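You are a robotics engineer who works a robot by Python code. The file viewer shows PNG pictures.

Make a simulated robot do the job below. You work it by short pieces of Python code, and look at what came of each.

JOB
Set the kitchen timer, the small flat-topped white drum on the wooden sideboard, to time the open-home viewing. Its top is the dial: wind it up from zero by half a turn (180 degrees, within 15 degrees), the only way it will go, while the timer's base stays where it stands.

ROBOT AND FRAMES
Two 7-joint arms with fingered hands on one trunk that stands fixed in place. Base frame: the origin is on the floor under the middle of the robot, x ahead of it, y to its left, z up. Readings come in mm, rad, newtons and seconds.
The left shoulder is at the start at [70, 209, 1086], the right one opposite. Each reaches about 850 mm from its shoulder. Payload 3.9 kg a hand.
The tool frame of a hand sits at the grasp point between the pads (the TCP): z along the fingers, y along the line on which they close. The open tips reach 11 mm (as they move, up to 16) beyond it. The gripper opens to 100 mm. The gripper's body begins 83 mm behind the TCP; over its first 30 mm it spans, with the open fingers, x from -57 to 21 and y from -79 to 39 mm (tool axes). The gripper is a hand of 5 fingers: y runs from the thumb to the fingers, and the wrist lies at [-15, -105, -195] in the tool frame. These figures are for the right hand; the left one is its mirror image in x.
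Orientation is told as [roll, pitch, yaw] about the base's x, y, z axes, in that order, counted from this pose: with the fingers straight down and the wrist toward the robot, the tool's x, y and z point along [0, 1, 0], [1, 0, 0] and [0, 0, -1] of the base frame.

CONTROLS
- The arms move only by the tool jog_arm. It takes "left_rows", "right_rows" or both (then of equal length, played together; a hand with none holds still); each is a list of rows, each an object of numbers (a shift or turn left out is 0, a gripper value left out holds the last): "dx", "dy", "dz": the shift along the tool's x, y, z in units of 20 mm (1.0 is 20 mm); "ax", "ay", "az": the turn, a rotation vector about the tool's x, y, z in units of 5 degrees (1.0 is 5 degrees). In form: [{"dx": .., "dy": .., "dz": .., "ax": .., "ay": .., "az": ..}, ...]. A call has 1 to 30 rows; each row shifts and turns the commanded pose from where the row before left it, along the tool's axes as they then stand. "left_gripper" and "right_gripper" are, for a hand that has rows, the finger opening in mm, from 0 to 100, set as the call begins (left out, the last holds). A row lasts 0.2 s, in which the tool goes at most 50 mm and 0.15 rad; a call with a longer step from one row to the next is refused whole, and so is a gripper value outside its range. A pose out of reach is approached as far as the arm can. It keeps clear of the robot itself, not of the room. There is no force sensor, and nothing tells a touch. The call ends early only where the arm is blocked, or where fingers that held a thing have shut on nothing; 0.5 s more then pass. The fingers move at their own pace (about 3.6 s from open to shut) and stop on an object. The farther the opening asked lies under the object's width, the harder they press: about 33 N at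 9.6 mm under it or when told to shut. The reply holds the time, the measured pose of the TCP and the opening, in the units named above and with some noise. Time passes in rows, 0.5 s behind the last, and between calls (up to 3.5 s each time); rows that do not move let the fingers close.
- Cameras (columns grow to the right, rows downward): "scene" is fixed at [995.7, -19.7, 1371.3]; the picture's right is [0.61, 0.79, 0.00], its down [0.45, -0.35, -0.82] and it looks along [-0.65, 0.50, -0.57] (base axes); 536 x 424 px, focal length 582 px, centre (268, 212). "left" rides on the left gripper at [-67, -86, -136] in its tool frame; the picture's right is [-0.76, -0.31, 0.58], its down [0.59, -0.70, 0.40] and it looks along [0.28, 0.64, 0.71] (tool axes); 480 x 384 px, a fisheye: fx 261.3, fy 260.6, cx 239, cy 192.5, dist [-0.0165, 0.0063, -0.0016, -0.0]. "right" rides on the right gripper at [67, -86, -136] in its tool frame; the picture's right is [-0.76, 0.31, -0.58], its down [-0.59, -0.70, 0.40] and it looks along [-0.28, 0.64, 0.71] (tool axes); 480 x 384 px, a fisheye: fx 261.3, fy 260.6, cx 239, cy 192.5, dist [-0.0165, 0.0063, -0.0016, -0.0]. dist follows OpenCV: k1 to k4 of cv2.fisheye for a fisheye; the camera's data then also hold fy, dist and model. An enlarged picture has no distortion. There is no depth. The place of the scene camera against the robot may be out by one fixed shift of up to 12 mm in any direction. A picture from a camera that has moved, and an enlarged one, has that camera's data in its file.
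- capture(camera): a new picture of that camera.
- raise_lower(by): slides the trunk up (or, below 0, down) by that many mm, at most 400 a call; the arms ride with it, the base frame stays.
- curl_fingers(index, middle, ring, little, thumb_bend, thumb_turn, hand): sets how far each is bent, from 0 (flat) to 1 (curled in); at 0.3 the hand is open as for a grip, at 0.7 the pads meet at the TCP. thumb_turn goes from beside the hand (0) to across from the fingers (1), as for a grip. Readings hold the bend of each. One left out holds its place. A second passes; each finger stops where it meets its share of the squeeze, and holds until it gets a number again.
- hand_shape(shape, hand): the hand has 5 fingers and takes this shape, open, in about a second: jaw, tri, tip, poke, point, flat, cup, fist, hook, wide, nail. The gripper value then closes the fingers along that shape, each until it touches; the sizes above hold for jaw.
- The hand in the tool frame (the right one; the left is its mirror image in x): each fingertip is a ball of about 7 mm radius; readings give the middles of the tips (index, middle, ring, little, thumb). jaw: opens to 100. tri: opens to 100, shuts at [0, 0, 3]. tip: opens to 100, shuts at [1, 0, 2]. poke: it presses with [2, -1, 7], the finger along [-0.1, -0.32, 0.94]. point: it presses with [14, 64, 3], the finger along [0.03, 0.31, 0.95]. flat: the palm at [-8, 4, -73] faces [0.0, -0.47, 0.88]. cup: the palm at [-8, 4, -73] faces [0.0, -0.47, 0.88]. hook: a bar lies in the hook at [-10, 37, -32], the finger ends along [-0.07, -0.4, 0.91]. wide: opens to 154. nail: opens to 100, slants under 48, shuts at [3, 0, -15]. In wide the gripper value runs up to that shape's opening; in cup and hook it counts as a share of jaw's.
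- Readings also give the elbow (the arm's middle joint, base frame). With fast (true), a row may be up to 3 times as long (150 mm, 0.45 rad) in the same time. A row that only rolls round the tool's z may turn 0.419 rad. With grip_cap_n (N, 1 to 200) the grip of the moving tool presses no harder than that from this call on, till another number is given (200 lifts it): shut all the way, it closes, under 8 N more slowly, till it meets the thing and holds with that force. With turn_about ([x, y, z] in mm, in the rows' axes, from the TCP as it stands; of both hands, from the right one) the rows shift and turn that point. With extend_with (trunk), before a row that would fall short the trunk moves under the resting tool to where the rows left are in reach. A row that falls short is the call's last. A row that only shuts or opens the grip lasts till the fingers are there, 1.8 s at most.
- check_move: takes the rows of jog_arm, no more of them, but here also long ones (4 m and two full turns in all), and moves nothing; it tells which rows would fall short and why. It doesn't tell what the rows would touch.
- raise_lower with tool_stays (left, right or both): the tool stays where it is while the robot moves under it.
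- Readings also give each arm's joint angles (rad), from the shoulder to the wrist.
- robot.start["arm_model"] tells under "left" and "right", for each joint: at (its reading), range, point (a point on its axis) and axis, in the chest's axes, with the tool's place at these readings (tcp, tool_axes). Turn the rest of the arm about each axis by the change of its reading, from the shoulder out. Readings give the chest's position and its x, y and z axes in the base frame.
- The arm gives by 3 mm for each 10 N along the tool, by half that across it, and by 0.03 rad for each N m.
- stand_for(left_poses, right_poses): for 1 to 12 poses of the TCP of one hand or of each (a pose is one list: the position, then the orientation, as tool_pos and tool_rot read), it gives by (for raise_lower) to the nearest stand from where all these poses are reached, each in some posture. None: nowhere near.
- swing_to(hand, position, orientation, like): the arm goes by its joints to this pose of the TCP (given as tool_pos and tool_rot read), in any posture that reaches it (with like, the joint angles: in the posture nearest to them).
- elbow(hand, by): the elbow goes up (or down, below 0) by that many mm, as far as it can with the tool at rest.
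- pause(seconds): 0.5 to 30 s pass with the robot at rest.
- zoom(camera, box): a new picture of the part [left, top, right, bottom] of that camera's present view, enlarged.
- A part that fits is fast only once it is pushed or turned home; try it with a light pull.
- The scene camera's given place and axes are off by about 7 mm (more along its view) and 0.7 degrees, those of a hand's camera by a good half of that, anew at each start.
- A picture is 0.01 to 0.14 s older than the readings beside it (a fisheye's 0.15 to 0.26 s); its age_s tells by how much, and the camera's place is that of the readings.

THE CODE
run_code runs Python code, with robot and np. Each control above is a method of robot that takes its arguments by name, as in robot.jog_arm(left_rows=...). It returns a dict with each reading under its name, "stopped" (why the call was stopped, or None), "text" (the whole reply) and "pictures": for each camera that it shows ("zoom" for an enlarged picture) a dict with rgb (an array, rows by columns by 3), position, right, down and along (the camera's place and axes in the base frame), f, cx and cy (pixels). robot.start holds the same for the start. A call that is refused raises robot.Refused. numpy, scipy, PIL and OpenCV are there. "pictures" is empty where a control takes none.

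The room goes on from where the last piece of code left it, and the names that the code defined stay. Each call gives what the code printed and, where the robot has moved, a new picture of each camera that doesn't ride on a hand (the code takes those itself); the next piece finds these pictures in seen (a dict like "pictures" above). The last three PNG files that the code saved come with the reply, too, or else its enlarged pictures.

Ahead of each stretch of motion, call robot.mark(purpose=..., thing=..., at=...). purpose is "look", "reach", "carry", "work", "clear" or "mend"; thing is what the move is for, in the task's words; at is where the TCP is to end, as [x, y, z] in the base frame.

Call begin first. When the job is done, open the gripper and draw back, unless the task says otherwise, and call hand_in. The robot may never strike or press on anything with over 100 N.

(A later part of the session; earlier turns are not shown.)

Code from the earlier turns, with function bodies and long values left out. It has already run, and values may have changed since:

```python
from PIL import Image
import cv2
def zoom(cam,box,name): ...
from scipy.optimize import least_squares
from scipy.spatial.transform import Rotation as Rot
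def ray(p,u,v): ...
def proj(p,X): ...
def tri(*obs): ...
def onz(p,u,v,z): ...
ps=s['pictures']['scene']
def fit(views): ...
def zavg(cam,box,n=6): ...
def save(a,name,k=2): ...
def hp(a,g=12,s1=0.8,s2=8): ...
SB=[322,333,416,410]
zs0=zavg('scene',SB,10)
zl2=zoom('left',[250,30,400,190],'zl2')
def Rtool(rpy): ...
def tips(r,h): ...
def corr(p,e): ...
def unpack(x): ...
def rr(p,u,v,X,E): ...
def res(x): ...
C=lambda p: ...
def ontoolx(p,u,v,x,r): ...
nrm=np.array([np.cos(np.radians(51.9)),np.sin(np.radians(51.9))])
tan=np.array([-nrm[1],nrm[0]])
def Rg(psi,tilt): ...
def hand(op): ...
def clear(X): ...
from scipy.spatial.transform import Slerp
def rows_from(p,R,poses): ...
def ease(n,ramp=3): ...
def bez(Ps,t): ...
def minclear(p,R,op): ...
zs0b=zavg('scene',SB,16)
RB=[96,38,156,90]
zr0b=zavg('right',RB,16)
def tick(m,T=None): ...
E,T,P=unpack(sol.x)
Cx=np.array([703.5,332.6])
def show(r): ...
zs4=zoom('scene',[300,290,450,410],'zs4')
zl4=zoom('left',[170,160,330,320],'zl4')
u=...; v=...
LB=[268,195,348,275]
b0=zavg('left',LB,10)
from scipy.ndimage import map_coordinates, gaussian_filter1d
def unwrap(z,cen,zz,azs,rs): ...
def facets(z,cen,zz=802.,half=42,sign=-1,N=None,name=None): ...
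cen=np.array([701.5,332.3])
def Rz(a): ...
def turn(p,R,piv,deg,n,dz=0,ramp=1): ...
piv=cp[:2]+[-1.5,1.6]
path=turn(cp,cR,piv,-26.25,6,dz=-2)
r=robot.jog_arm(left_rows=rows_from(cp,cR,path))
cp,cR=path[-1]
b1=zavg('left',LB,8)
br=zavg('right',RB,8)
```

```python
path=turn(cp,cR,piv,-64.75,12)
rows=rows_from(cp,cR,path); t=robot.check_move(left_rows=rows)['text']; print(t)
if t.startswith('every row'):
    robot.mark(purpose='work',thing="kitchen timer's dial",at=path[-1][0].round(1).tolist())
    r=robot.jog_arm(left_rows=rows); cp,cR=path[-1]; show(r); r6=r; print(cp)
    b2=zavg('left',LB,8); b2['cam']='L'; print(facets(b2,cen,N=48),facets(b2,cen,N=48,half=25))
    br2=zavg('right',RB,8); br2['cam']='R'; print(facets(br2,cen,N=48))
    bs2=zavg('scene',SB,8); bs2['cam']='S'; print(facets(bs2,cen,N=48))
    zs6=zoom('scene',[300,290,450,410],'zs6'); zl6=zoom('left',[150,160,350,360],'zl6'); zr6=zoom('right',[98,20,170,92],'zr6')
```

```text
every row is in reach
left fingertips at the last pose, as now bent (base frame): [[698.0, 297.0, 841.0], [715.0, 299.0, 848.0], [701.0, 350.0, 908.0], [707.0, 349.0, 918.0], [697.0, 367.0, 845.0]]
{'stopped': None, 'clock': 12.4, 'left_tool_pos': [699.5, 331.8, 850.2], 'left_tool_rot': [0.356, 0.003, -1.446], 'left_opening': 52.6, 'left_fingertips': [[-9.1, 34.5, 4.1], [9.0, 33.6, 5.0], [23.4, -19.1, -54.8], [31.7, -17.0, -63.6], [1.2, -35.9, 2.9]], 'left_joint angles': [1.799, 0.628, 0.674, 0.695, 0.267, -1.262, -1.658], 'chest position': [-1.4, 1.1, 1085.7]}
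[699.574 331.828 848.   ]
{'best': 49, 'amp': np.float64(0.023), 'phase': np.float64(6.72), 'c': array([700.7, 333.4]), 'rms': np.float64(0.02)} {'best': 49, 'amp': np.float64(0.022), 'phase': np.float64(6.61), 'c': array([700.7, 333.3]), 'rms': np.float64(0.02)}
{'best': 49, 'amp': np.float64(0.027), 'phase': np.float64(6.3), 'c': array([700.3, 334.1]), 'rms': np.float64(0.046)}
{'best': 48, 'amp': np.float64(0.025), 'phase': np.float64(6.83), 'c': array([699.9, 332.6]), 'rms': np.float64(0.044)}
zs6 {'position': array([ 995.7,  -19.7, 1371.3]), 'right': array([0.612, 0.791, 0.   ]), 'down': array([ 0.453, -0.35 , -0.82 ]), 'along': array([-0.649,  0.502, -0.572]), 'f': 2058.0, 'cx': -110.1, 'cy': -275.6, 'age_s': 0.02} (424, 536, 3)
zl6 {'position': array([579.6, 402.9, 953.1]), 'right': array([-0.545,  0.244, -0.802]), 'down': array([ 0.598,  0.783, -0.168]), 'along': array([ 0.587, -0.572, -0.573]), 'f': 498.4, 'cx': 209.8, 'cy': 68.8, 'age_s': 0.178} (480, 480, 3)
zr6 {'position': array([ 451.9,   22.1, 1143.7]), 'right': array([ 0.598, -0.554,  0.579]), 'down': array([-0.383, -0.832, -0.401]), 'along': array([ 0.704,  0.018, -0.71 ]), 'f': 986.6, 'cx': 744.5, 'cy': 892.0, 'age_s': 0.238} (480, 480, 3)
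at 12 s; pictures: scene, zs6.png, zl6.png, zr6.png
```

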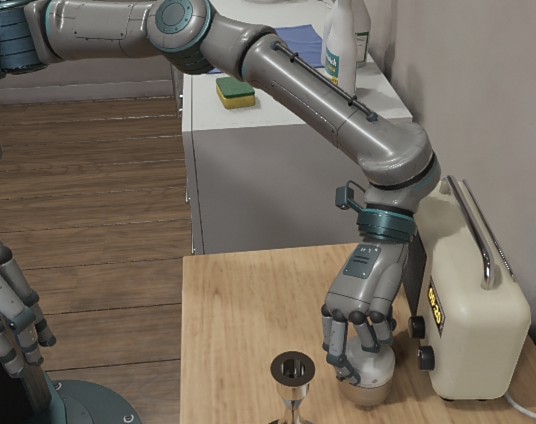

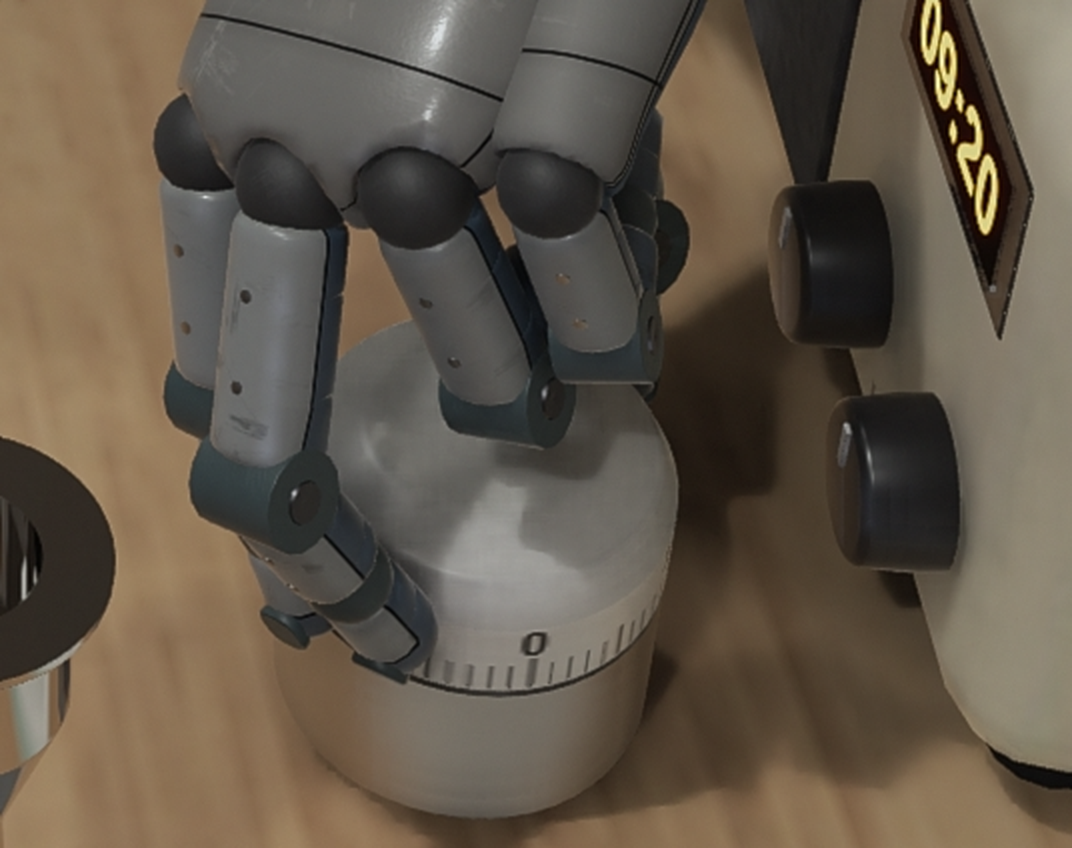

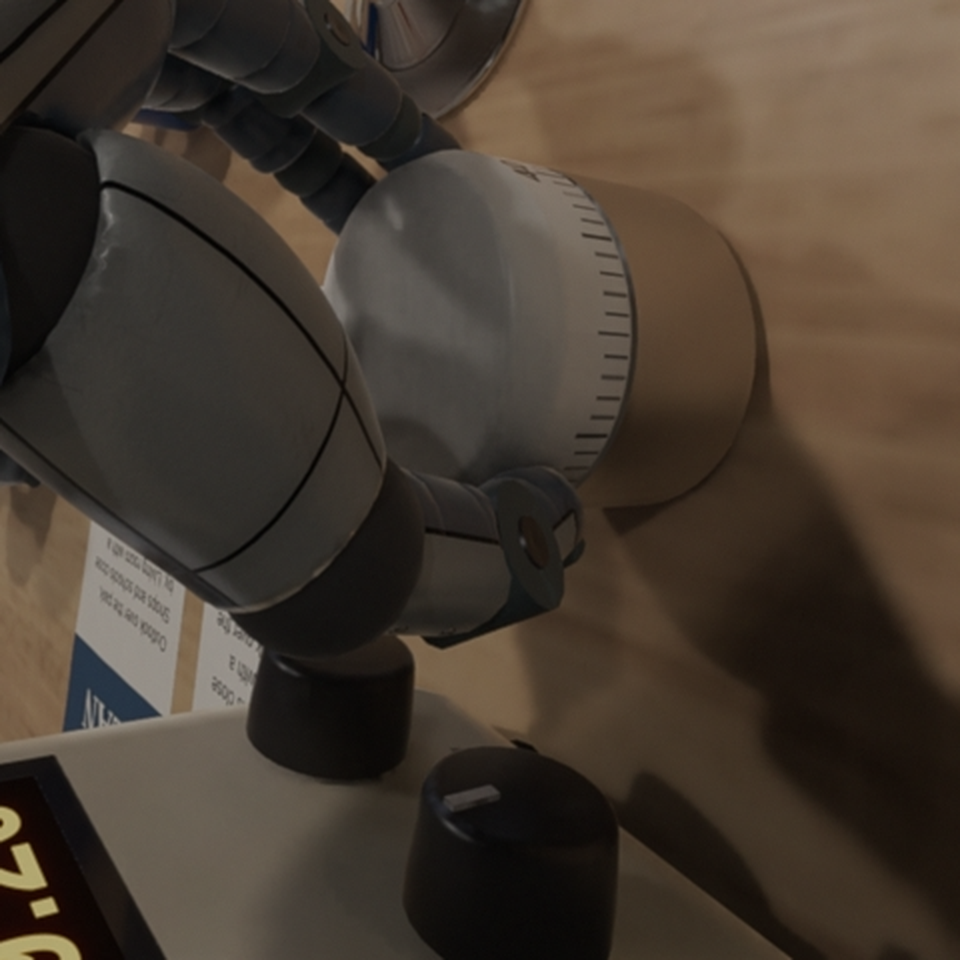

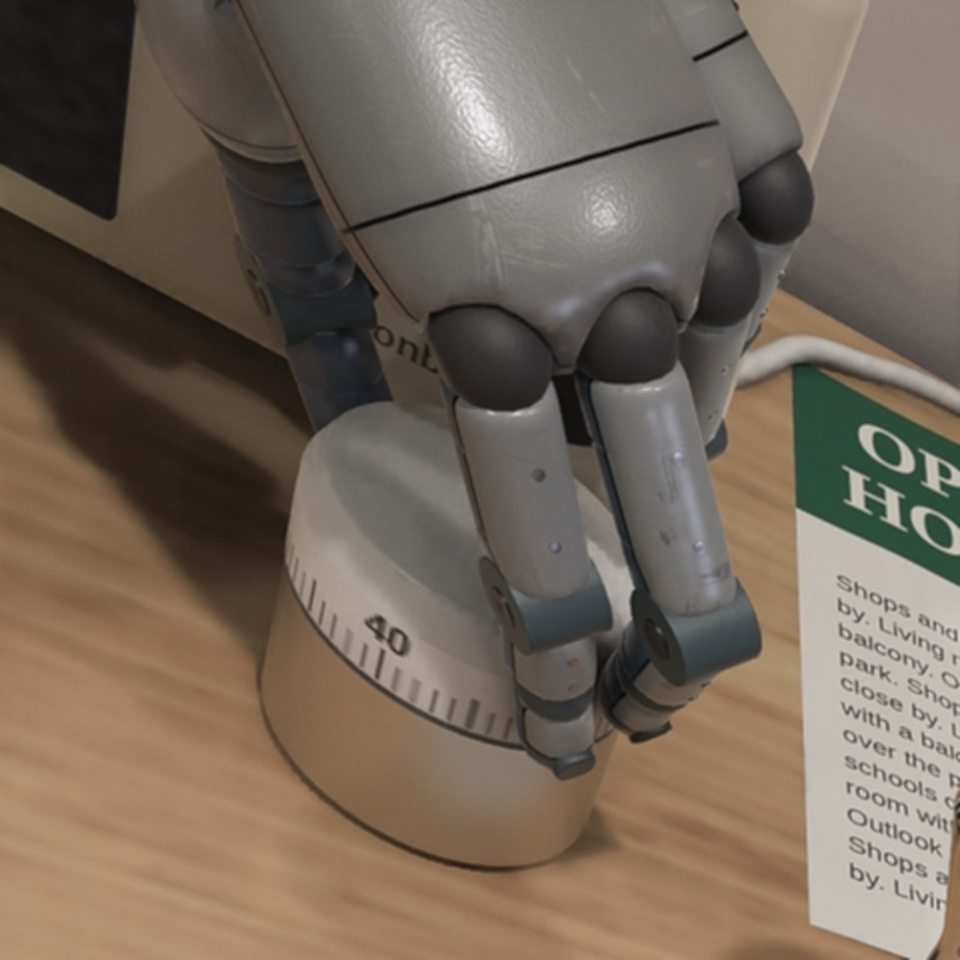

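```python
cen=np.array([700.4,332.6])
g2=np.array([cen[0]+1.0,cen[1]-1.2,850.5])
robot.mark(purpose='reach',thing="kitchen timer's dial",at=g2.round(1).tolist())
r=robot.jog_arm(left_rows=[{'dz':0}],left_gripper=75); show(r)
zs7=zoom('scene',[300,290,450,410],'zs7')
assert r['left_opening']>71
path=[(cp+(g2-cp)*np.array([t,t,min(1,4*t)]),Rz(91*t)@cR) for t in ease(13,1)]
r=robot.jog_arm(left_rows=rows_from(cp,cR,path)); cp,cR=path[-1]; show(r); r8=r; print(cp)
b3=zavg('left',LB,8); b3['cam']='L'; print(facets(b3,cen,N=48))
bs3=zavg('scene',SB,8); bs3['cam']='S'; print(facets(bs3,cen,N=48))
zs8=zoom('scene',[300,290,450,410],'zs8'); zl8=zoom('left',[170,160,330,320],'zl8')
```

```text
{'stopped': None, 'clock': 13.7, 'left_tool_pos': [700.5, 330.7, 849.7], 'left_tool_rot': [0.351, 0.003, -1.446], 'left_opening': 73.2, 'left_fingertips': [[-8.9, 45.4, 3.2], [9.3, 45.2, 4.2], [24.1, -17.7, -42.6], [33.2, -17.2, -52.2], [0.3, -46.5, 3.3]], 'left_joint angles': [1.794, 0.627, 0.675, 0.691, 0.271, -1.262, -1.66], 'chest position': [-0.8, -0.5, 1086.3]}
zs7 {'position': array([ 995.7,  -19.7, 1371.3]), 'right': array([0.612, 0.791, 0.   ]), 'down': array([ 0.453, -0.35 , -0.82 ]), 'along': array([-0.649,  0.502, -0.572]), 'f': 2058.0, 'cx': -110.1, 'cy': -275.6, 'age_s': 0.016} (424, 536, 3)
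{'stopped': None, 'clock': 16.8, 'left_tool_pos': [702.1, 329.8, 851.4], 'left_tool_rot': [0.347, -0.005, 0.138], 'left_opening': 73.2, 'left_fingertips': [[-8.9, 45.4, 3.2], [9.3, 45.2, 4.2], [23.1, -16.3, -40.2], [32.5, -16.2, -48.7], [0.3, -46.5, 3.3]], 'left_joint angles': [2.072, -0.26, -0.517, 1.265, 0.555, -0.344, -0.166], 'chest position': [-0.9, -0.3, 1085.9]}
[701.4 331.4 850.5]
{'best': 49, 'amp': np.float64(0.025), 'phase': np.float64(7.18), 'c': array([699.1, 332.9]), 'rms': np.float64(0.021)}
{'best': 49, 'amp': np.float64(0.029), 'phase': np.float64(6.94), 'c': array([700.1, 332.5]), 'rms': np.float64(0.042)}
zs8 {'position': array([ 995.7,  -19.7, 1371.3]), 'right': array([0.612, 0.791, 0.   ]), 'down': array([ 0.453, -0.35 , -0.82 ]), 'along': array([-0.649,  0.502, -0.572]), 'f': 2058.0, 'cx': -110.1, 'cy': -275.6, 'age_s': 0.041} (424, 536, 3)
zl8 {'position': array([631.3, 211.3, 954.9]), 'right': array([-0.23 , -0.553, -0.8  ]), 'down': array([-0.791,  0.585, -0.177]), 'along': array([ 0.566,  0.593, -0.573]), 'f': 689.2, 'cx': 204.2, 'cy': 91.5, 'age_s': 0.166} (480, 480, 3)
at 17 s; pictures: scene, zs7.png, zs8.png, zl8.png
```

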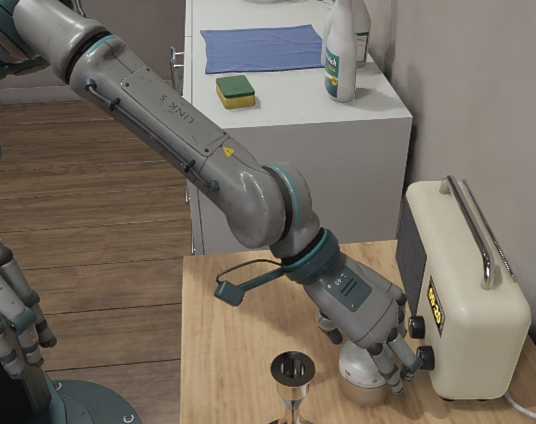

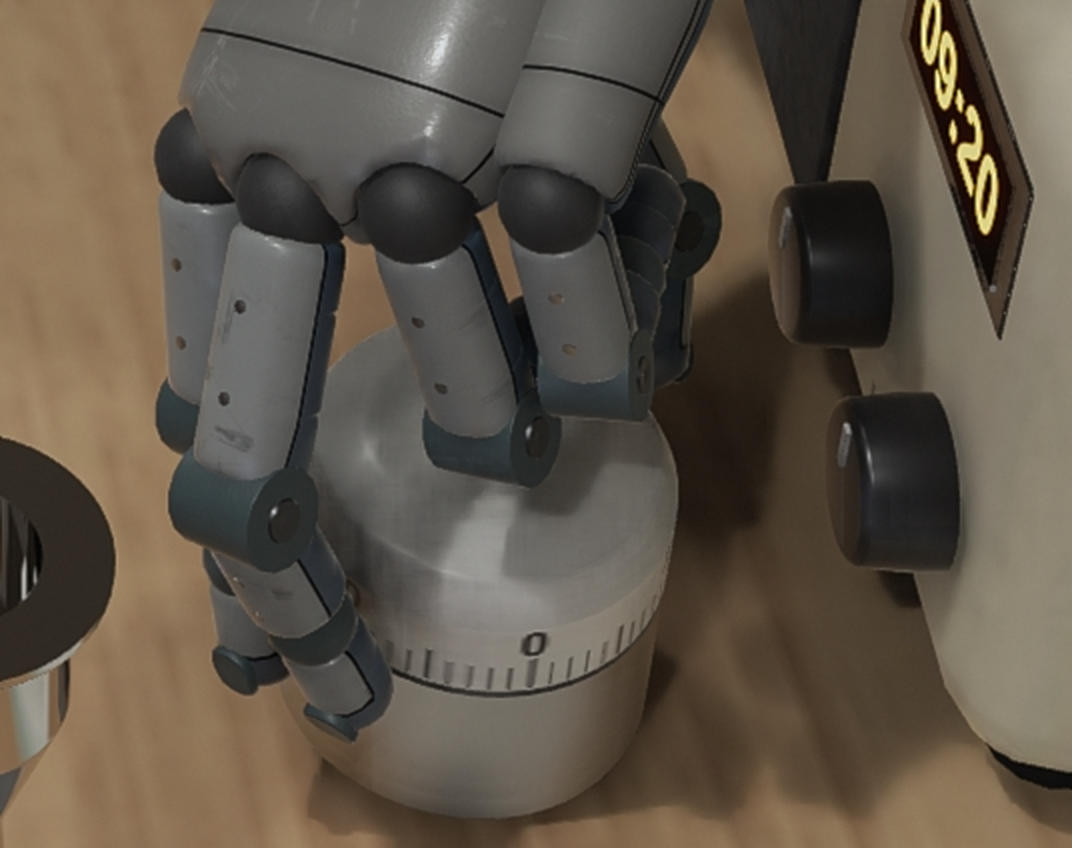

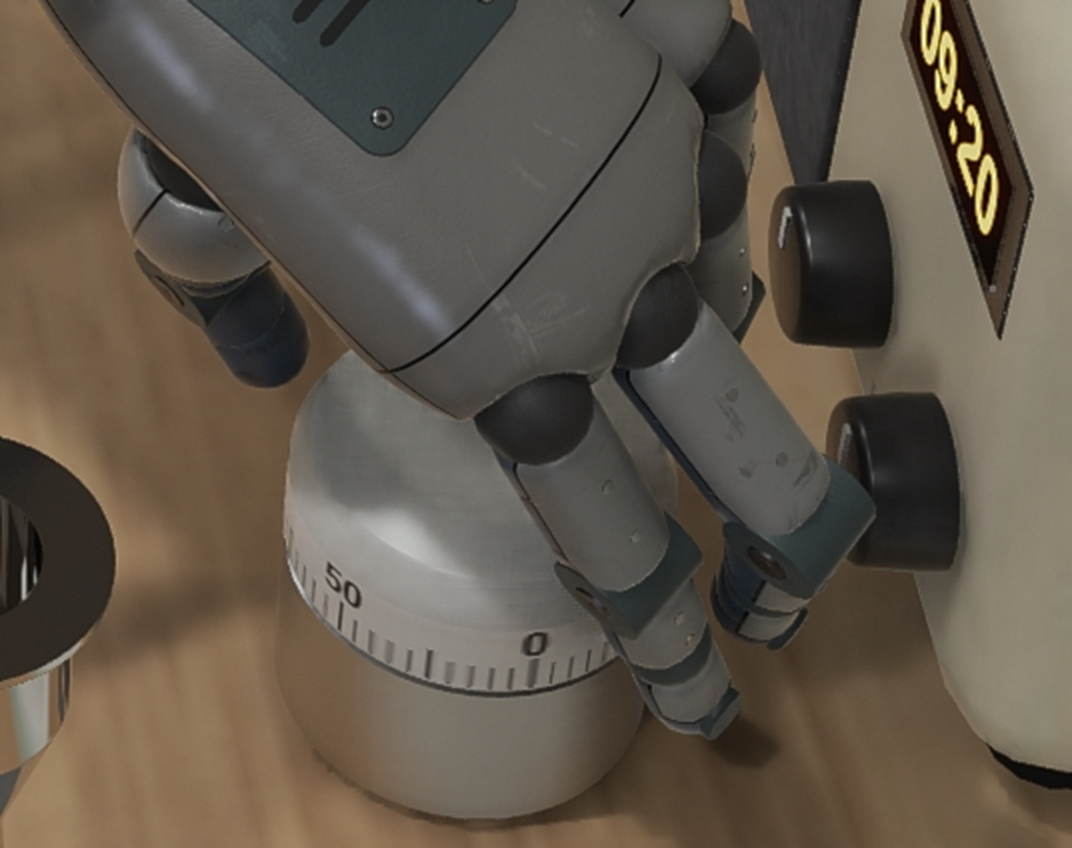

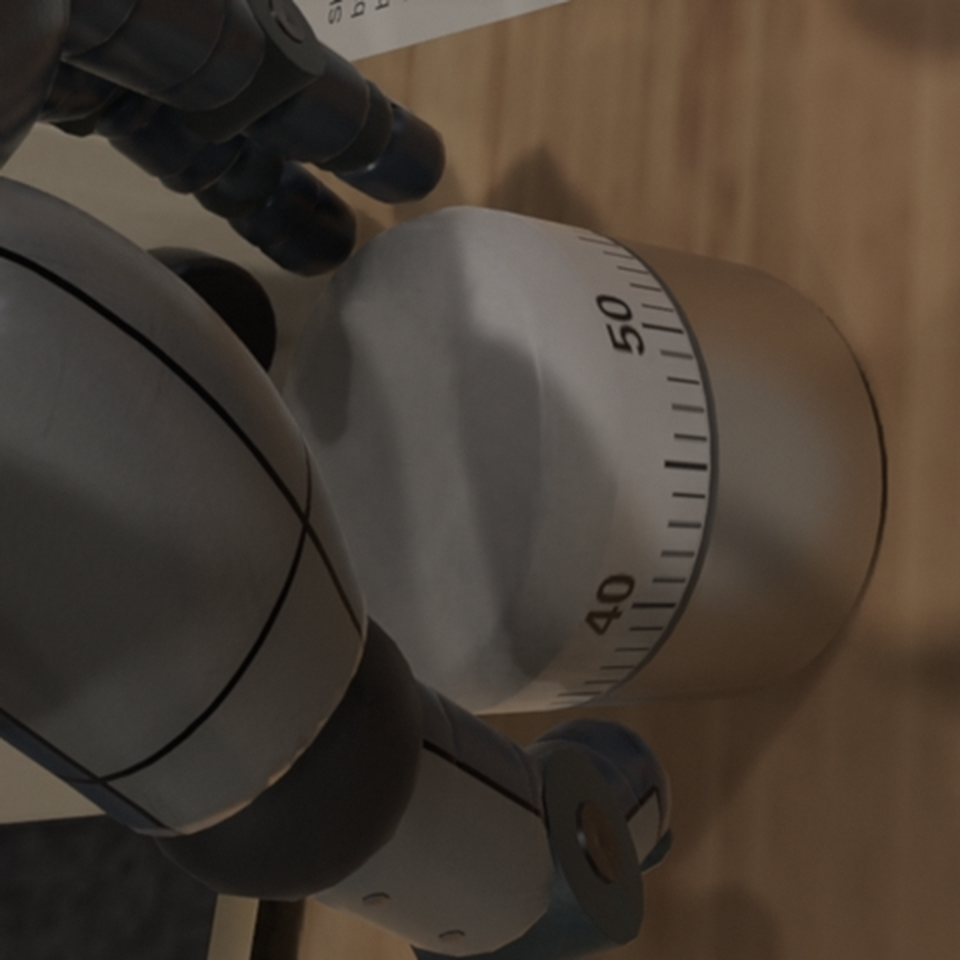

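```python
r=robot.jog_arm(left_rows=[{'dz':0}],left_gripper=47); show(r)
zl9=zoom('left',[170,160,330,320],'zl9')
assert 50<r['left_opening']<57
piv=cp[:2]+[-1.0,0.9]
path=turn(cp,cR,piv,-93,15,dz=-2.8)
rows=rows_from(cp,cR,path); t=robot.check_move(left_rows=rows)['text']; print(t)
assert t.startswith('every row')
robot.mark(purpose='work',thing="kitchen timer's dial",at=path[-1][0].round(1).tolist())
r=robot.jog_arm(left_rows=rows); cp,cR=path[-1]; show(r); r10=r; print(cp)
b4=zavg('left',LB,8); b4['cam']='L'; print(facets(b4,cen,N=48))
bs4=zavg('scene',SB,8); bs4['cam']='S'; print(facets(bs4,cen,N=48))
zs10=zoom('scene',[300,290,450,410],'zs10'); zl10=zoom('left',[170,160,330,320],'zl10'); zr10=zoom('right',[98,20,170,92],'zr10')
```

```text
{'stopped': None, 'clock': 18.1, 'left_tool_pos': [701.9, 329.3, 851.8], 'left_tool_rot': [0.346, -0.001, 0.136], 'left_opening': 50.9, 'left_fingertips': [[-9.5, 32.8, 4.3], [9.2, 33.5, 3.8], [22.8, -17.9, -47.2], [30.7, -18.1, -56.1], [-0.8, -36.5, 4.2]], 'left_joint angles': [2.072, -0.26, -0.517, 1.265, 0.553, -0.347, -0.166], 'chest position': [-1.0, -0.7, 1086.0]}
zl9 {'position': array([631.2, 210.9, 955.4]), 'right': array([-0.233, -0.553, -0.8  ]), 'down': array([-0.791,  0.586, -0.175]), 'along': array([ 0.566,  0.592, -0.574]), 'f': 689.2, 'cx': 204.2, 'cy': 91.5, 'age_s': 0.162} (480, 480, 3)
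every row is in reach
left fingertips at the last pose, as now bent (base frame): [[697.0, 297.0, 841.0], [714.0, 299.0, 847.0], [705.0, 349.0, 900.0], [709.0, 349.0, 912.0], [698.0, 367.0, 844.0]]
{'stopped': None, 'clock': 21.8, 'left_tool_pos': [700.4, 330.1, 851.0], 'left_tool_rot': [0.358, 0.0, -1.474], 'left_opening': 52.2, 'left_fingertips': [[-9.5, 32.8, 4.3], [9.2, 33.5, 3.8], [22.7, -19.4, -55.7], [32.7, -17.4, -62.7], [-1.1, -35.3, 3.4]], 'left_joint angles': [1.777, 0.613, 0.682, 0.651, 0.295, -1.306, -1.674], 'chest position': [-0.7, -0.5, 1087.7]}
[699.449 331.348 847.7  ]
{'best': 48, 'amp': np.float64(0.026), 'phase': np.float64(5.79), 'c': array([703.2, 333.3]), 'rms': np.float64(0.022)}
{'best': 30, 'amp': np.float64(0.014), 'phase': np.float64(5.68), 'c': array([700.7, 332.5]), 'rms': np.float64(0.042)}
zs10 {'position': array([ 995.7,  -19.7, 1371.3]), 'right': array([0.612, 0.791, 0.   ]), 'down': array([ 0.453, -0.35 , -0.82 ]), 'along': array([-0.649,  0.502, -0.572]), 'f': 2058.0, 'cx': -110.1, 'cy': -275.6, 'age_s': 0.028} (424, 536, 3)
zl10 {'position': array([583.1, 406.4, 953.5]), 'right': array([-0.533,  0.257, -0.806]), 'down': array([ 0.622,  0.765, -0.167]), 'along': array([ 0.574, -0.59 , -0.568]), 'f': 689.2, 'cx': 204.2, 'cy': 91.5, 'age_s': 0.186} (480, 480, 3)
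zr10 {'position': array([ 452. ,   21.9, 1143.7]), 'right': array([ 0.598, -0.554,  0.578]), 'down': array([-0.383, -0.832, -0.401]), 'along': array([ 0.704,  0.018, -0.71 ]), 'f': 986.6, 'cx': 744.5, 'cy': 892.0, 'age_s': 0.246} (480, 480, 3)
at 22 s; pictures: scene, zs10.png, zl10.png, zr10.png
```

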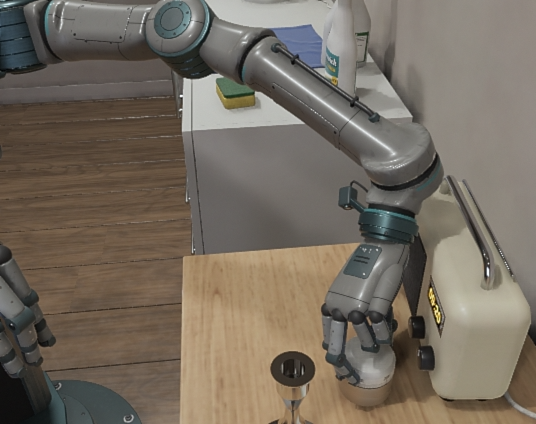

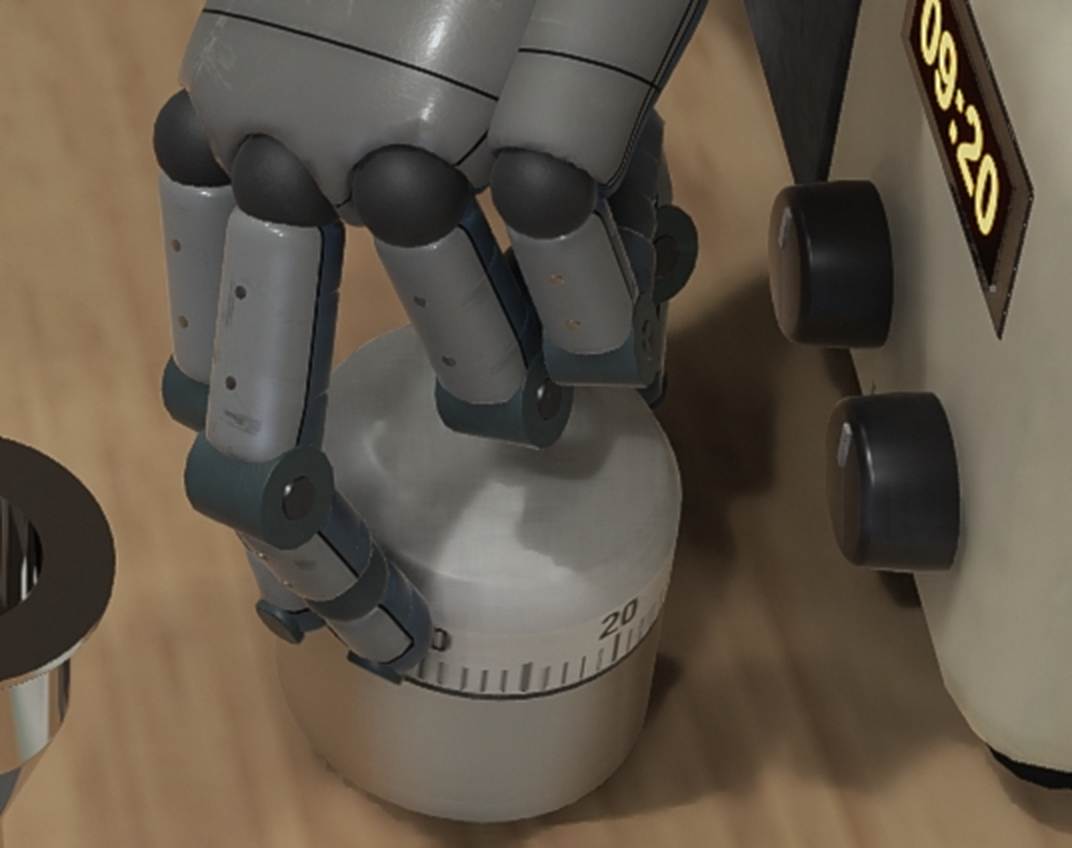

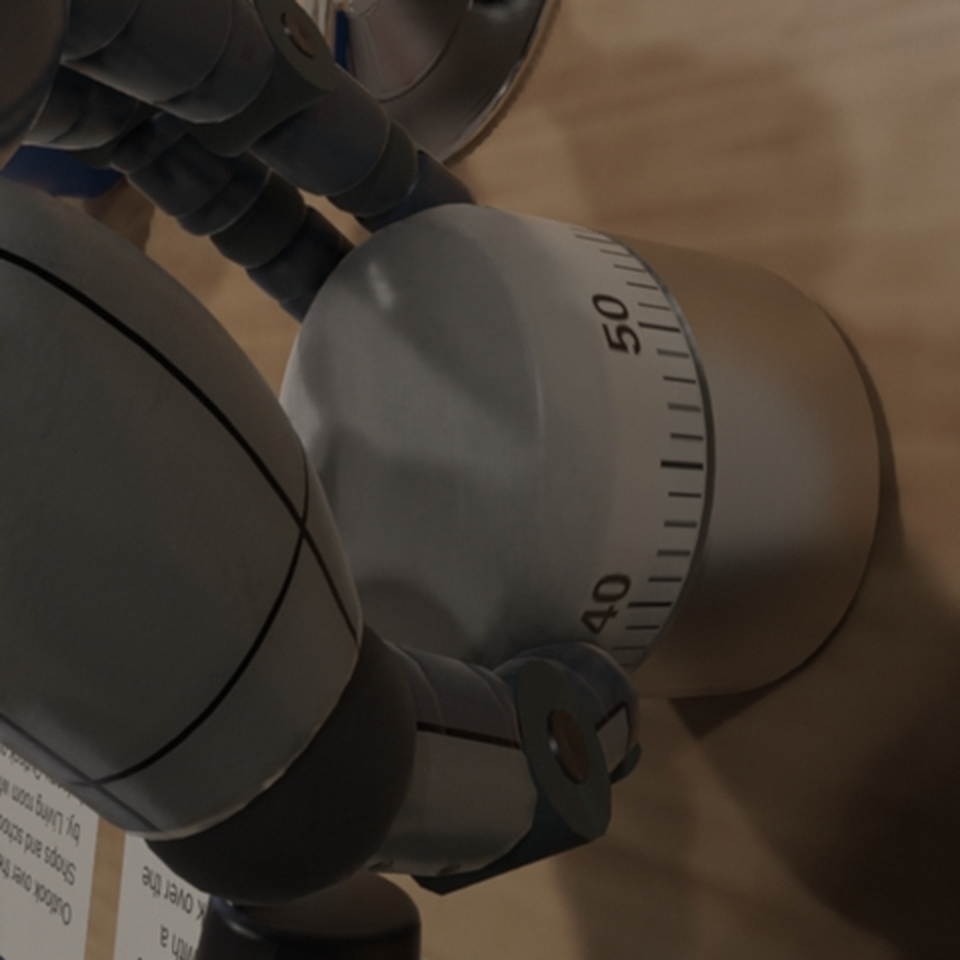

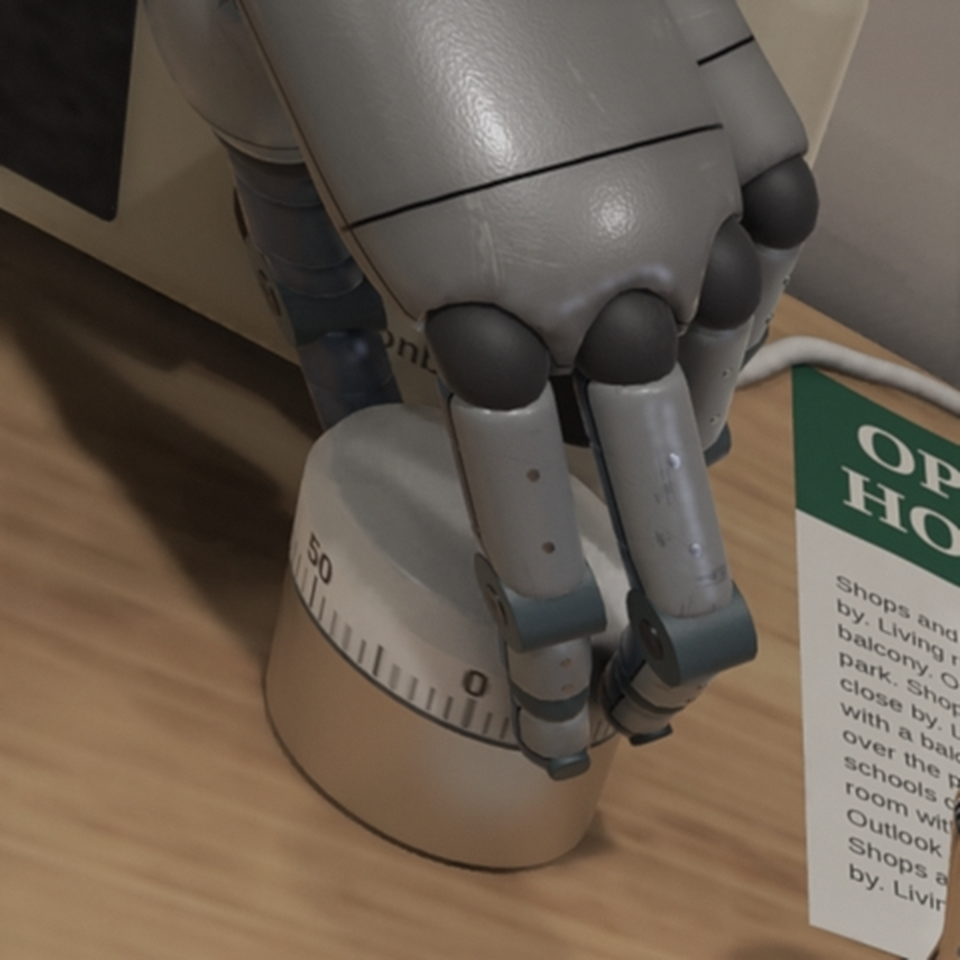

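```python
nt=lambda X:np.array([(X[:2]-Cx)@nrm,(X[:2]-Cx)@tan,X[2]]).round()
print('back edge',[nt(onz(C(zl2),u/2,v/2,799)) for u,v in((392,195),(497,0),(0,918))],'bottle',onz(C(ps),342,100,900),onz(C(ps),342,100,800))
end=cp+np.r_[150*tan+8*nrm,185]
sl=Slerp([0,1],Rot.from_matrix([cR,Rg(-85,5)]))
out=[(bez([cp,cp+[0,0,80],cp+np.r_[20*tan,160],end],t),sl(np.clip((t-.3)/.7,0,1)).as_matrix()) for t in ease(13,2)]
for p,R in out:
    cam=p+R@np.array([-67,-86,-136])
    print(p.round(),minclear(p,R,75),'wrist',nt(p+R@np.array([15,-105,-195])),round((cam[:2]-cen)@[np.cos(1.02),np.sin(1.02)]))
print(robot.check_move(left_rows=rows_from(cp,cR,out))['text'])
```

```text
back edge [array([ 253., -217.,  799.]), array([ 268., -357.,  799.]), array([204., 250., 799.])] bottle [256.688 715.912 900.   ] [101.725 873.985 800.   ]
[699. 331. 855.] [(13, 'thIP', 'kL'), (14, 'thumb', 'kL')] wrist [  37.  113. 1043.] 2
[699. 332. 869.] [(14, 'thumb', 'kL'), (19, 'thIP', 'kL')] wrist [  37.  113. 1058.] 2
[697. 333. 891.] [(20, 'thumb', 'kL'), (28, 'thIP', 'radio')] wrist [  37.  115. 1079.] 3
[695. 335. 912.] [(28, 'thIP', 'radio'), (30, 'thumb', 'radio')] wrist [  37.  119. 1100.] 3
[690. 339. 932.] [(29, 'thIP', 'radio'), (30, 'thumb', 'radio')] wrist [  41.  122. 1122.] 6
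[684. 345. 952.] [(30, 'thumb', 'radio'), (35, 'thIP', 'radio')] wrist [  45.  125. 1143.] 9
[675. 352. 970.] [(34, 'thumb', 'radio'), (45, 'thIP', 'radio')] wrist [  50.  132. 1162.] 13
[663. 362. 986.] [(42, 'thumb', 'radio'), (57, 'thIP', 'radio')] wrist [  56.  142. 1180.] 18
[ 649.  375. 1001.] [(52, 'thumb', 'radio'), (68, 'thumb', 'handle')] wrist [  61.  157. 1195.] 24
[ 632.  390. 1014.] [(61, 'thumb', 'radio'), (70, 'thumb', 'handle')] wrist [  67.  175. 1209.] 30
[ 611.  408. 1025.] [(69, 'thumb', 'radio'), (73, 'thumb', 'handle')] wrist [  73.  198. 1220.] 37
[ 595.  423. 1030.] [(74, 'thumb', 'radio'), (75, 'thumb', 'handle')] wrist [  78.  216. 1226.] 43
[ 586.  430. 1033.] [(75, 'thumb', 'handle'), (75, 'thumb', 'radio')] wrist [  80.  226. 1228.] 46
every row is in reach
left fingertips at the last pose, as now bent (base frame): [[582.0, 396.0, 1028.0], [599.0, 397.0, 1029.0], [604.0, 451.0, 1089.0], [612.0, 448.0, 1098.0], [583.0, 465.0, 1029.0]]
at 22 s; pictures: scene
```

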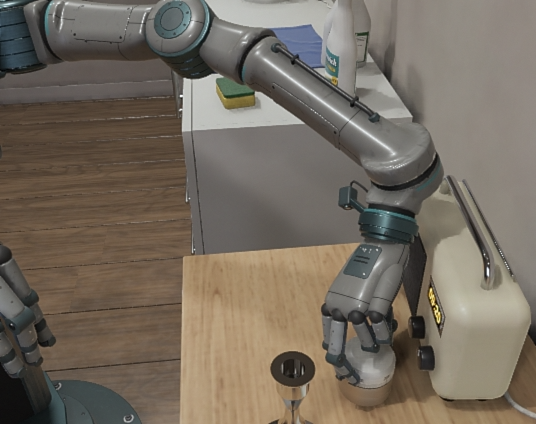

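```python
end=cp+np.r_[150*tan+22*nrm,185]
out=[(bez([cp,cp+[0,0,80],cp+np.r_[20*tan,160],end],t),sl(np.clip((t-.3)/.7,0,1)).as_matrix()) for t in ease(13,2)]
rows=rows_from(cp,cR,out); assert robot.check_move(left_rows=rows)['text'].startswith('every row')
robot.mark(purpose='clear',thing='kitchen timer',at=end.round(1).tolist())
r=robot.jog_arm(left_rows=[{'dz':0}],left_gripper=75); show(r); assert r['left_opening']>71
r=robot.jog_arm(left_rows=rows); cp,cR=out[-1]; show(r)
pl=robot.capture(camera='left')['pictures']['left']; pl['cam']='L'
u,v=proj(C(pl),np.r_[cen,830])[0]; print(u,v)
f1=zavg('left',[int(u-40),int(v-40),int(u+40),int(v+40)],8); f1['cam']='L'; save(f1['avg']*1.6,'a')
f2=zavg('scene',SB,8); f2['cam']='S'; save(f2['avg'],'b')
f3=zavg('right',RB,8); f3['cam']='R'
print(facets(f1,cen,N=48),facets(f2,cen,N=48),facets(f3,cen,N=48))
zrE=zoom('right',[88,32,165,97],'c')
```

```text
Traceback (most recent call last):
  File "code24", line 3, in <module>
    rows=rows_from(cp,cR,out); assert robot.check_move(left_rows=rows)['text'].startswith('every row')
                                      ~~~~~~~~~~~~~~~~~~~~~~~~~~~~~~~~~~~~~~~~~~~~~~~~~~~^^^^^^^^^^^^^
AssertionError
at 22 s; pictures: scene
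```

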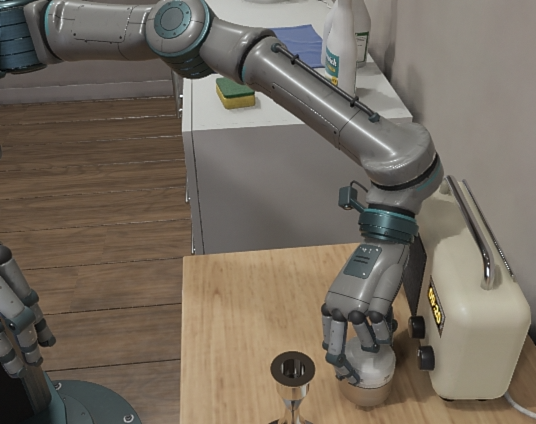

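```python
end=cp+np.r_[150*tan+8*nrm,185]
out=[(bez([cp,cp+[0,0,80],cp+np.r_[20*tan,160],end],t),sl(np.clip((t-.3)/.7,0,1)).as_matrix()) for t in ease(13,2)]
rows=rows_from(cp,cR,out); assert robot.check_move(left_rows=rows)['text'].startswith('every row')
robot.mark(purpose='clear',thing='kitchen timer',at=end.round(1).tolist())
r=robot.jog_arm(left_rows=[{'dz':0}],left_gripper=75); show(r); assert r['left_opening']>71
r=robot.jog_arm(left_rows=rows); cp,cR=out[-1]; show(r)
pl=robot.capture(camera='left')['pictures']['left']; pl['cam']='L'
u,v=proj(C(pl),np.r_[cen,830])[0]; print(u,v)
f1=zavg('left',[int(u-40),int(v-40),int(u+40),int(v+40)],8); f1['cam']='L'; save(f1['avg']*1.6,'a')
f2=zavg('scene',SB,8); f2['cam']='S'; save(f2['avg'],'b')
f3=zavg('right',RB,8); f3['cam']='R'
print(facets(f1,cen,N=48),facets(f2,cen,N=48),facets(f3,cen,N=48))
zrE=zoom('right',[88,32,165,97],'c')
```

```text
{'stopped': None, 'clock': 23.1, 'left_tool_pos': [700.5, 330.8, 848.9], 'left_tool_rot': [0.356, 0.003, -1.485], 'left_opening': 75.9, 'left_fingertips': [[-7.5, 43.9, 2.8], [9.6, 44.7, 4.4], [23.1, -17.2, -42.0], [31.9, -17.8, -51.1], [0.4, -45.2, 3.3]], 'left_joint angles': [1.766, 0.609, 0.686, 0.639, 0.298, -1.319, -1.677], 'chest position': [-0.6, -1.0, 1087.3]}
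{'stopped': None, 'clock': 26.1, 'left_tool_pos': [586.8, 429.6, 1033.1], 'left_tool_rot': [0.091, 0.002, -1.479], 'left_opening': 75.8, 'left_fingertips': [[-7.5, 43.9, 2.8], [9.6, 44.7, 4.4], [23.1, -15.4, -40.6], [32.8, -15.7, -48.8], [0.4, -45.2, 3.3]], 'left_joint angles': [2.133, 0.763, 0.642, 0.569, 0.452, -2.133, -1.056], 'chest position': [-0.7, -0.9, 1087.4]}
256.7366989394219 247.19231942469202
{'best': 36, 'amp': np.float64(0.012), 'phase': np.float64(5.51), 'c': array([702.7, 333.6]), 'rms': np.float64(0.039)} {'best': 49, 'amp': np.float64(0.022), 'phase': np.float64(5.73), 'c': array([700.8, 332.4]), 'rms': np.float64(0.04)} {'best': 22, 'amp': np.float64(0.014), 'phase': np.float64(5.61), 'c': array([702.1, 334.3]), 'rms': np.float64(0.039)}
c {'position': array([ 453.5,   23.5, 1143.2]), 'right': array([ 0.599, -0.555,  0.577]), 'down': array([-0.385, -0.831, -0.401]), 'along': array([ 0.702,  0.018, -0.712]), 'f': 1008.4, 'cx': 789.0, 'cy': 860.5, 'age_s': 0.252} (480, 480, 3)
at 26 s; pictures: scene, a.png, b.png, c.png
```

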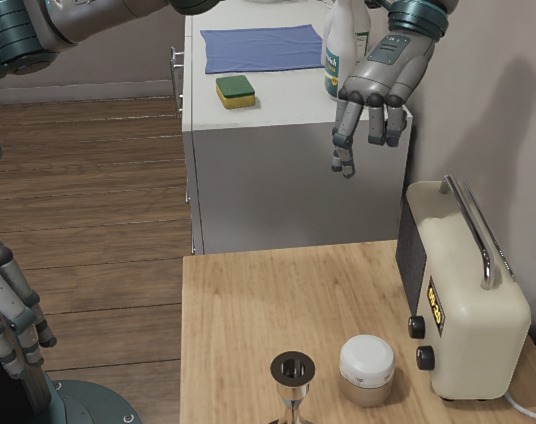

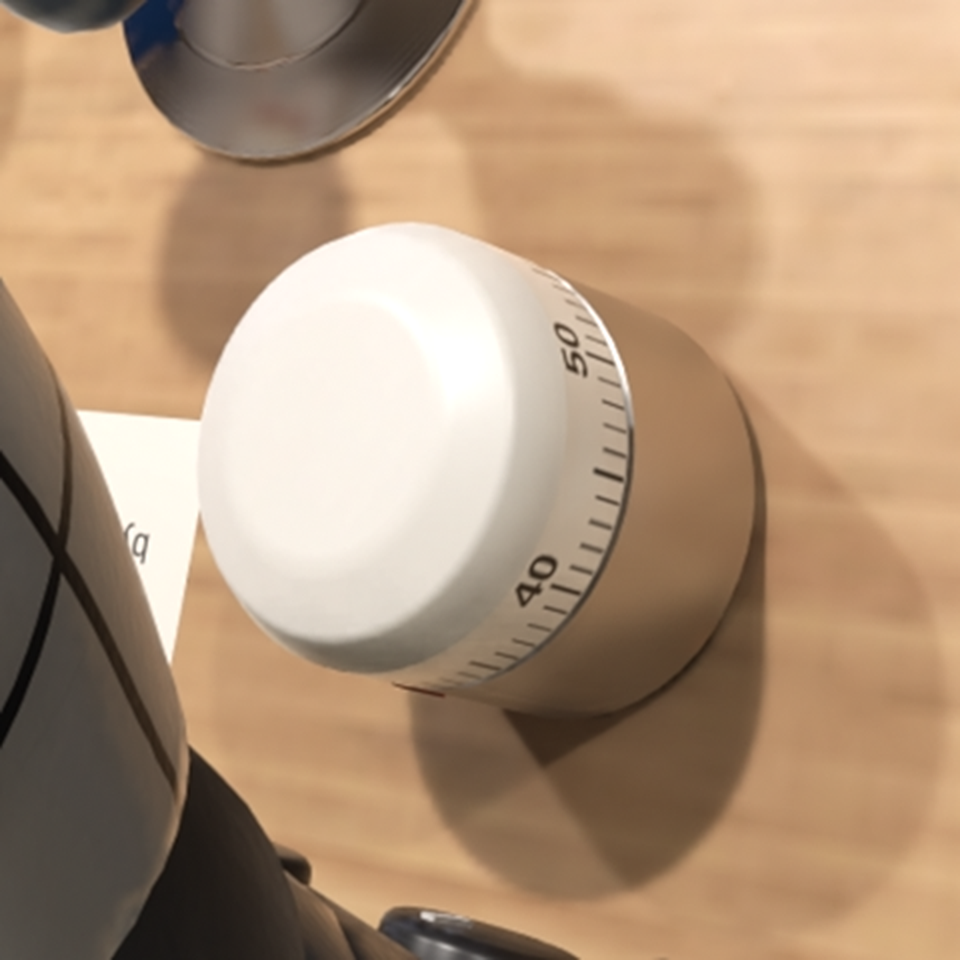

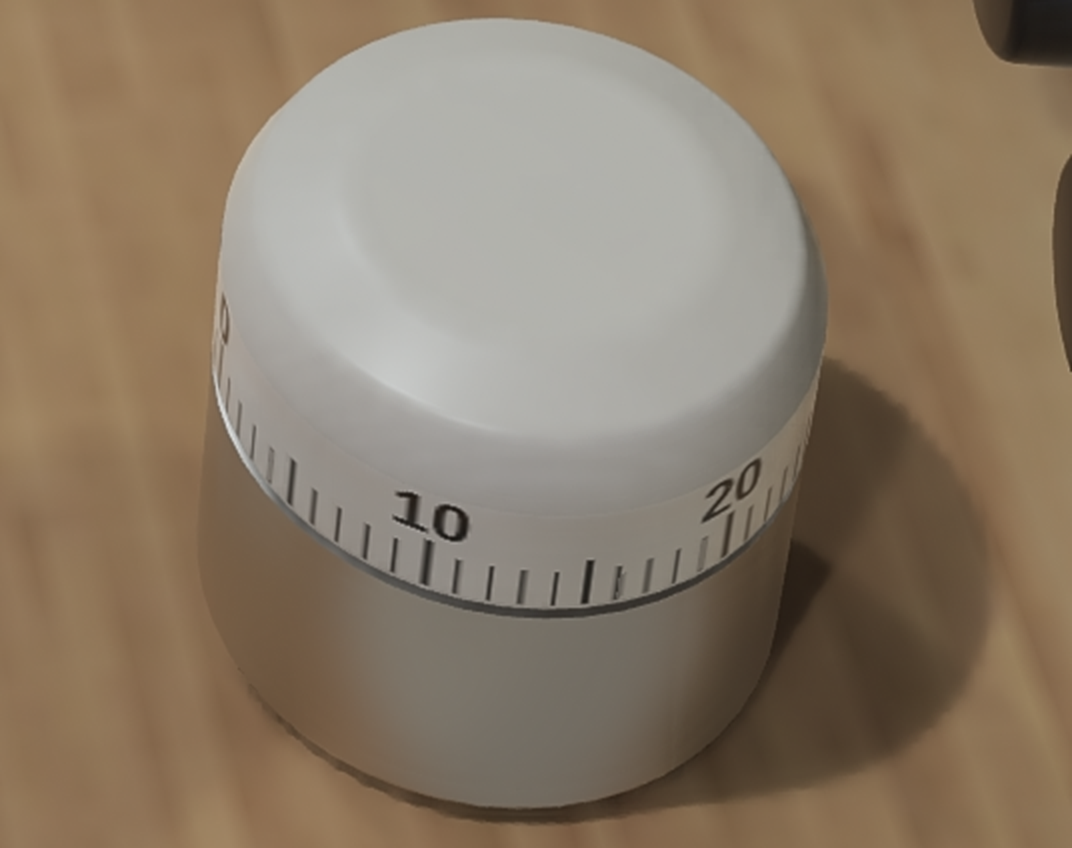

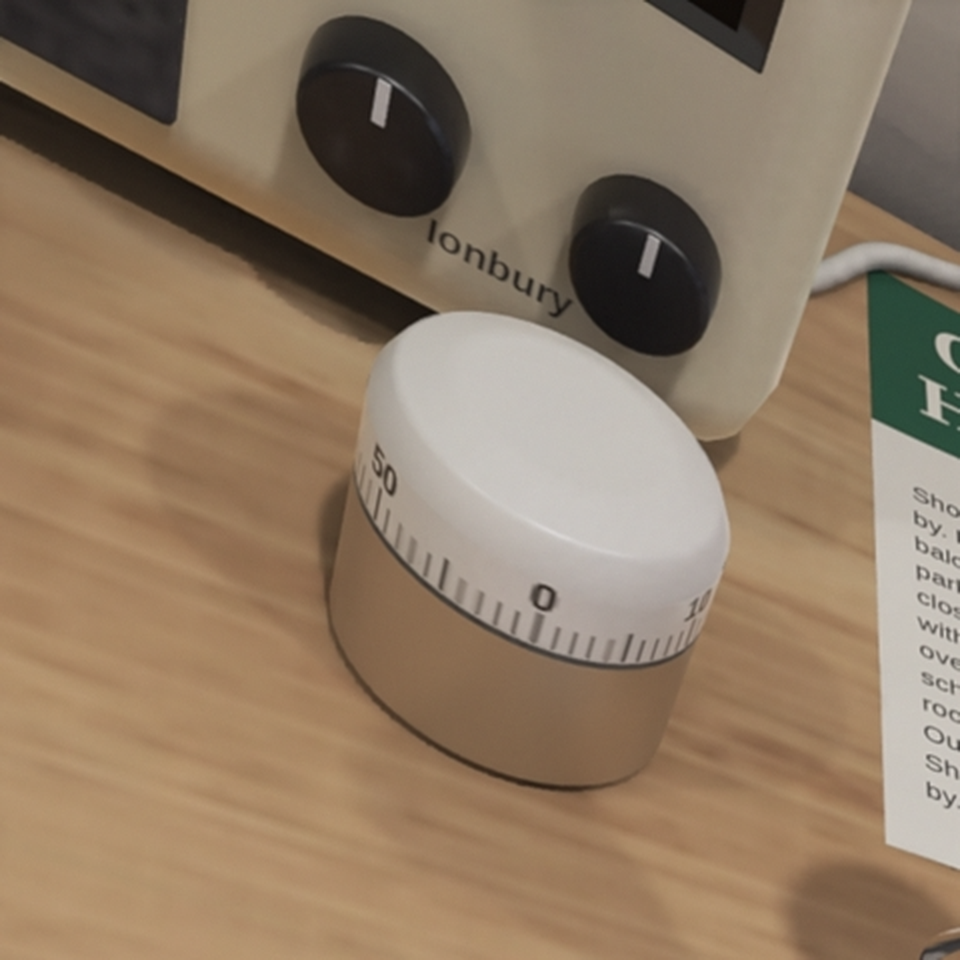

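```python
def dial(p,obs):
    def f(x): return np.concatenate([proj(C(p),tick(m,[x[0],x[1],T[2],T[3],x[2]]))[0]-np.array([u,v])/2 for u,v,m in obs])
    return min((least_squares(f,[701,332,a]) for a in(60,-120)),key=lambda s:s.cost).x
a=dial(zs0,[(464,602,40),(324,529,35),(625,615,45),(760,560,50)]); b=dial(f2,[(425,585,10),(290,501,5),(585,603,15),(725,557,20)])
print(a,b,b-a)
c=dial(f1,[(614,363,50),(624,479,45),(580,594,40),(500,672,35)]); print(c,[(m,(2*proj(C(f1),tick(m,[c[0],c[1],T[2]+.5,T[3],c[2]]))[0]).round().tolist()) for m in(28,29,30,31,32)])
save(f1['avg'][280:380,170:310]*1.6,'a',7)
```

```text
[703.431 332.681  61.331] [ 701.033  332.318 -122.508] [  -2.398   -0.364 -183.839]
[ 702.783  333.713 -121.739] [(28, [372.0, 681.0]), (29, [389.0, 687.0]), (30, [407.0, 691.0]), (31, [426.0, 693.0]), (32, [445.0, 692.0])]
at 26 s; pictures: a.png
```

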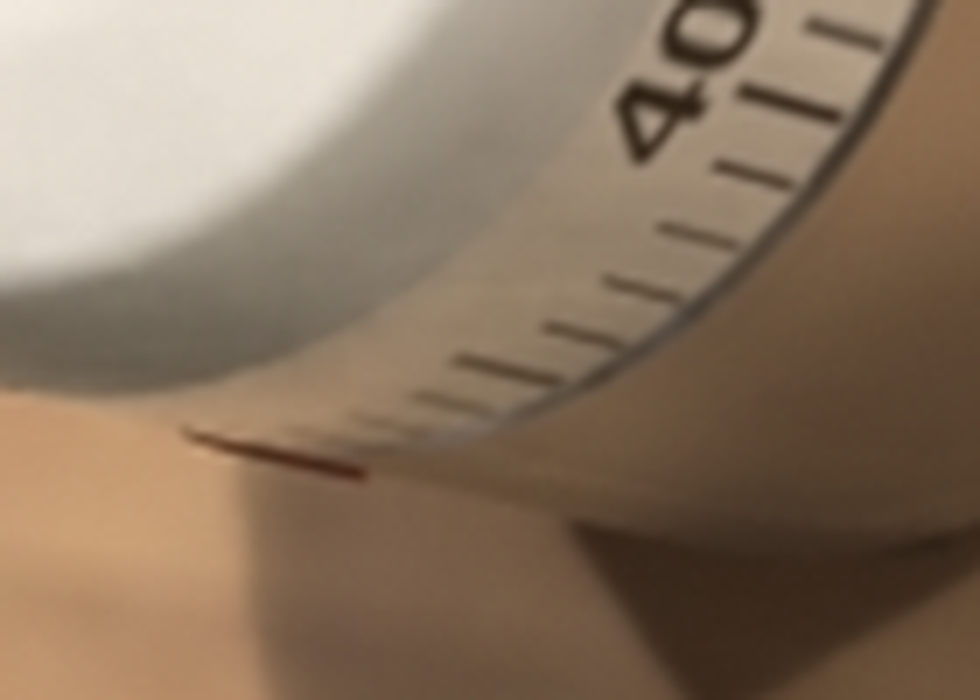

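Request:
hand_in()

```text
Handed in.
```

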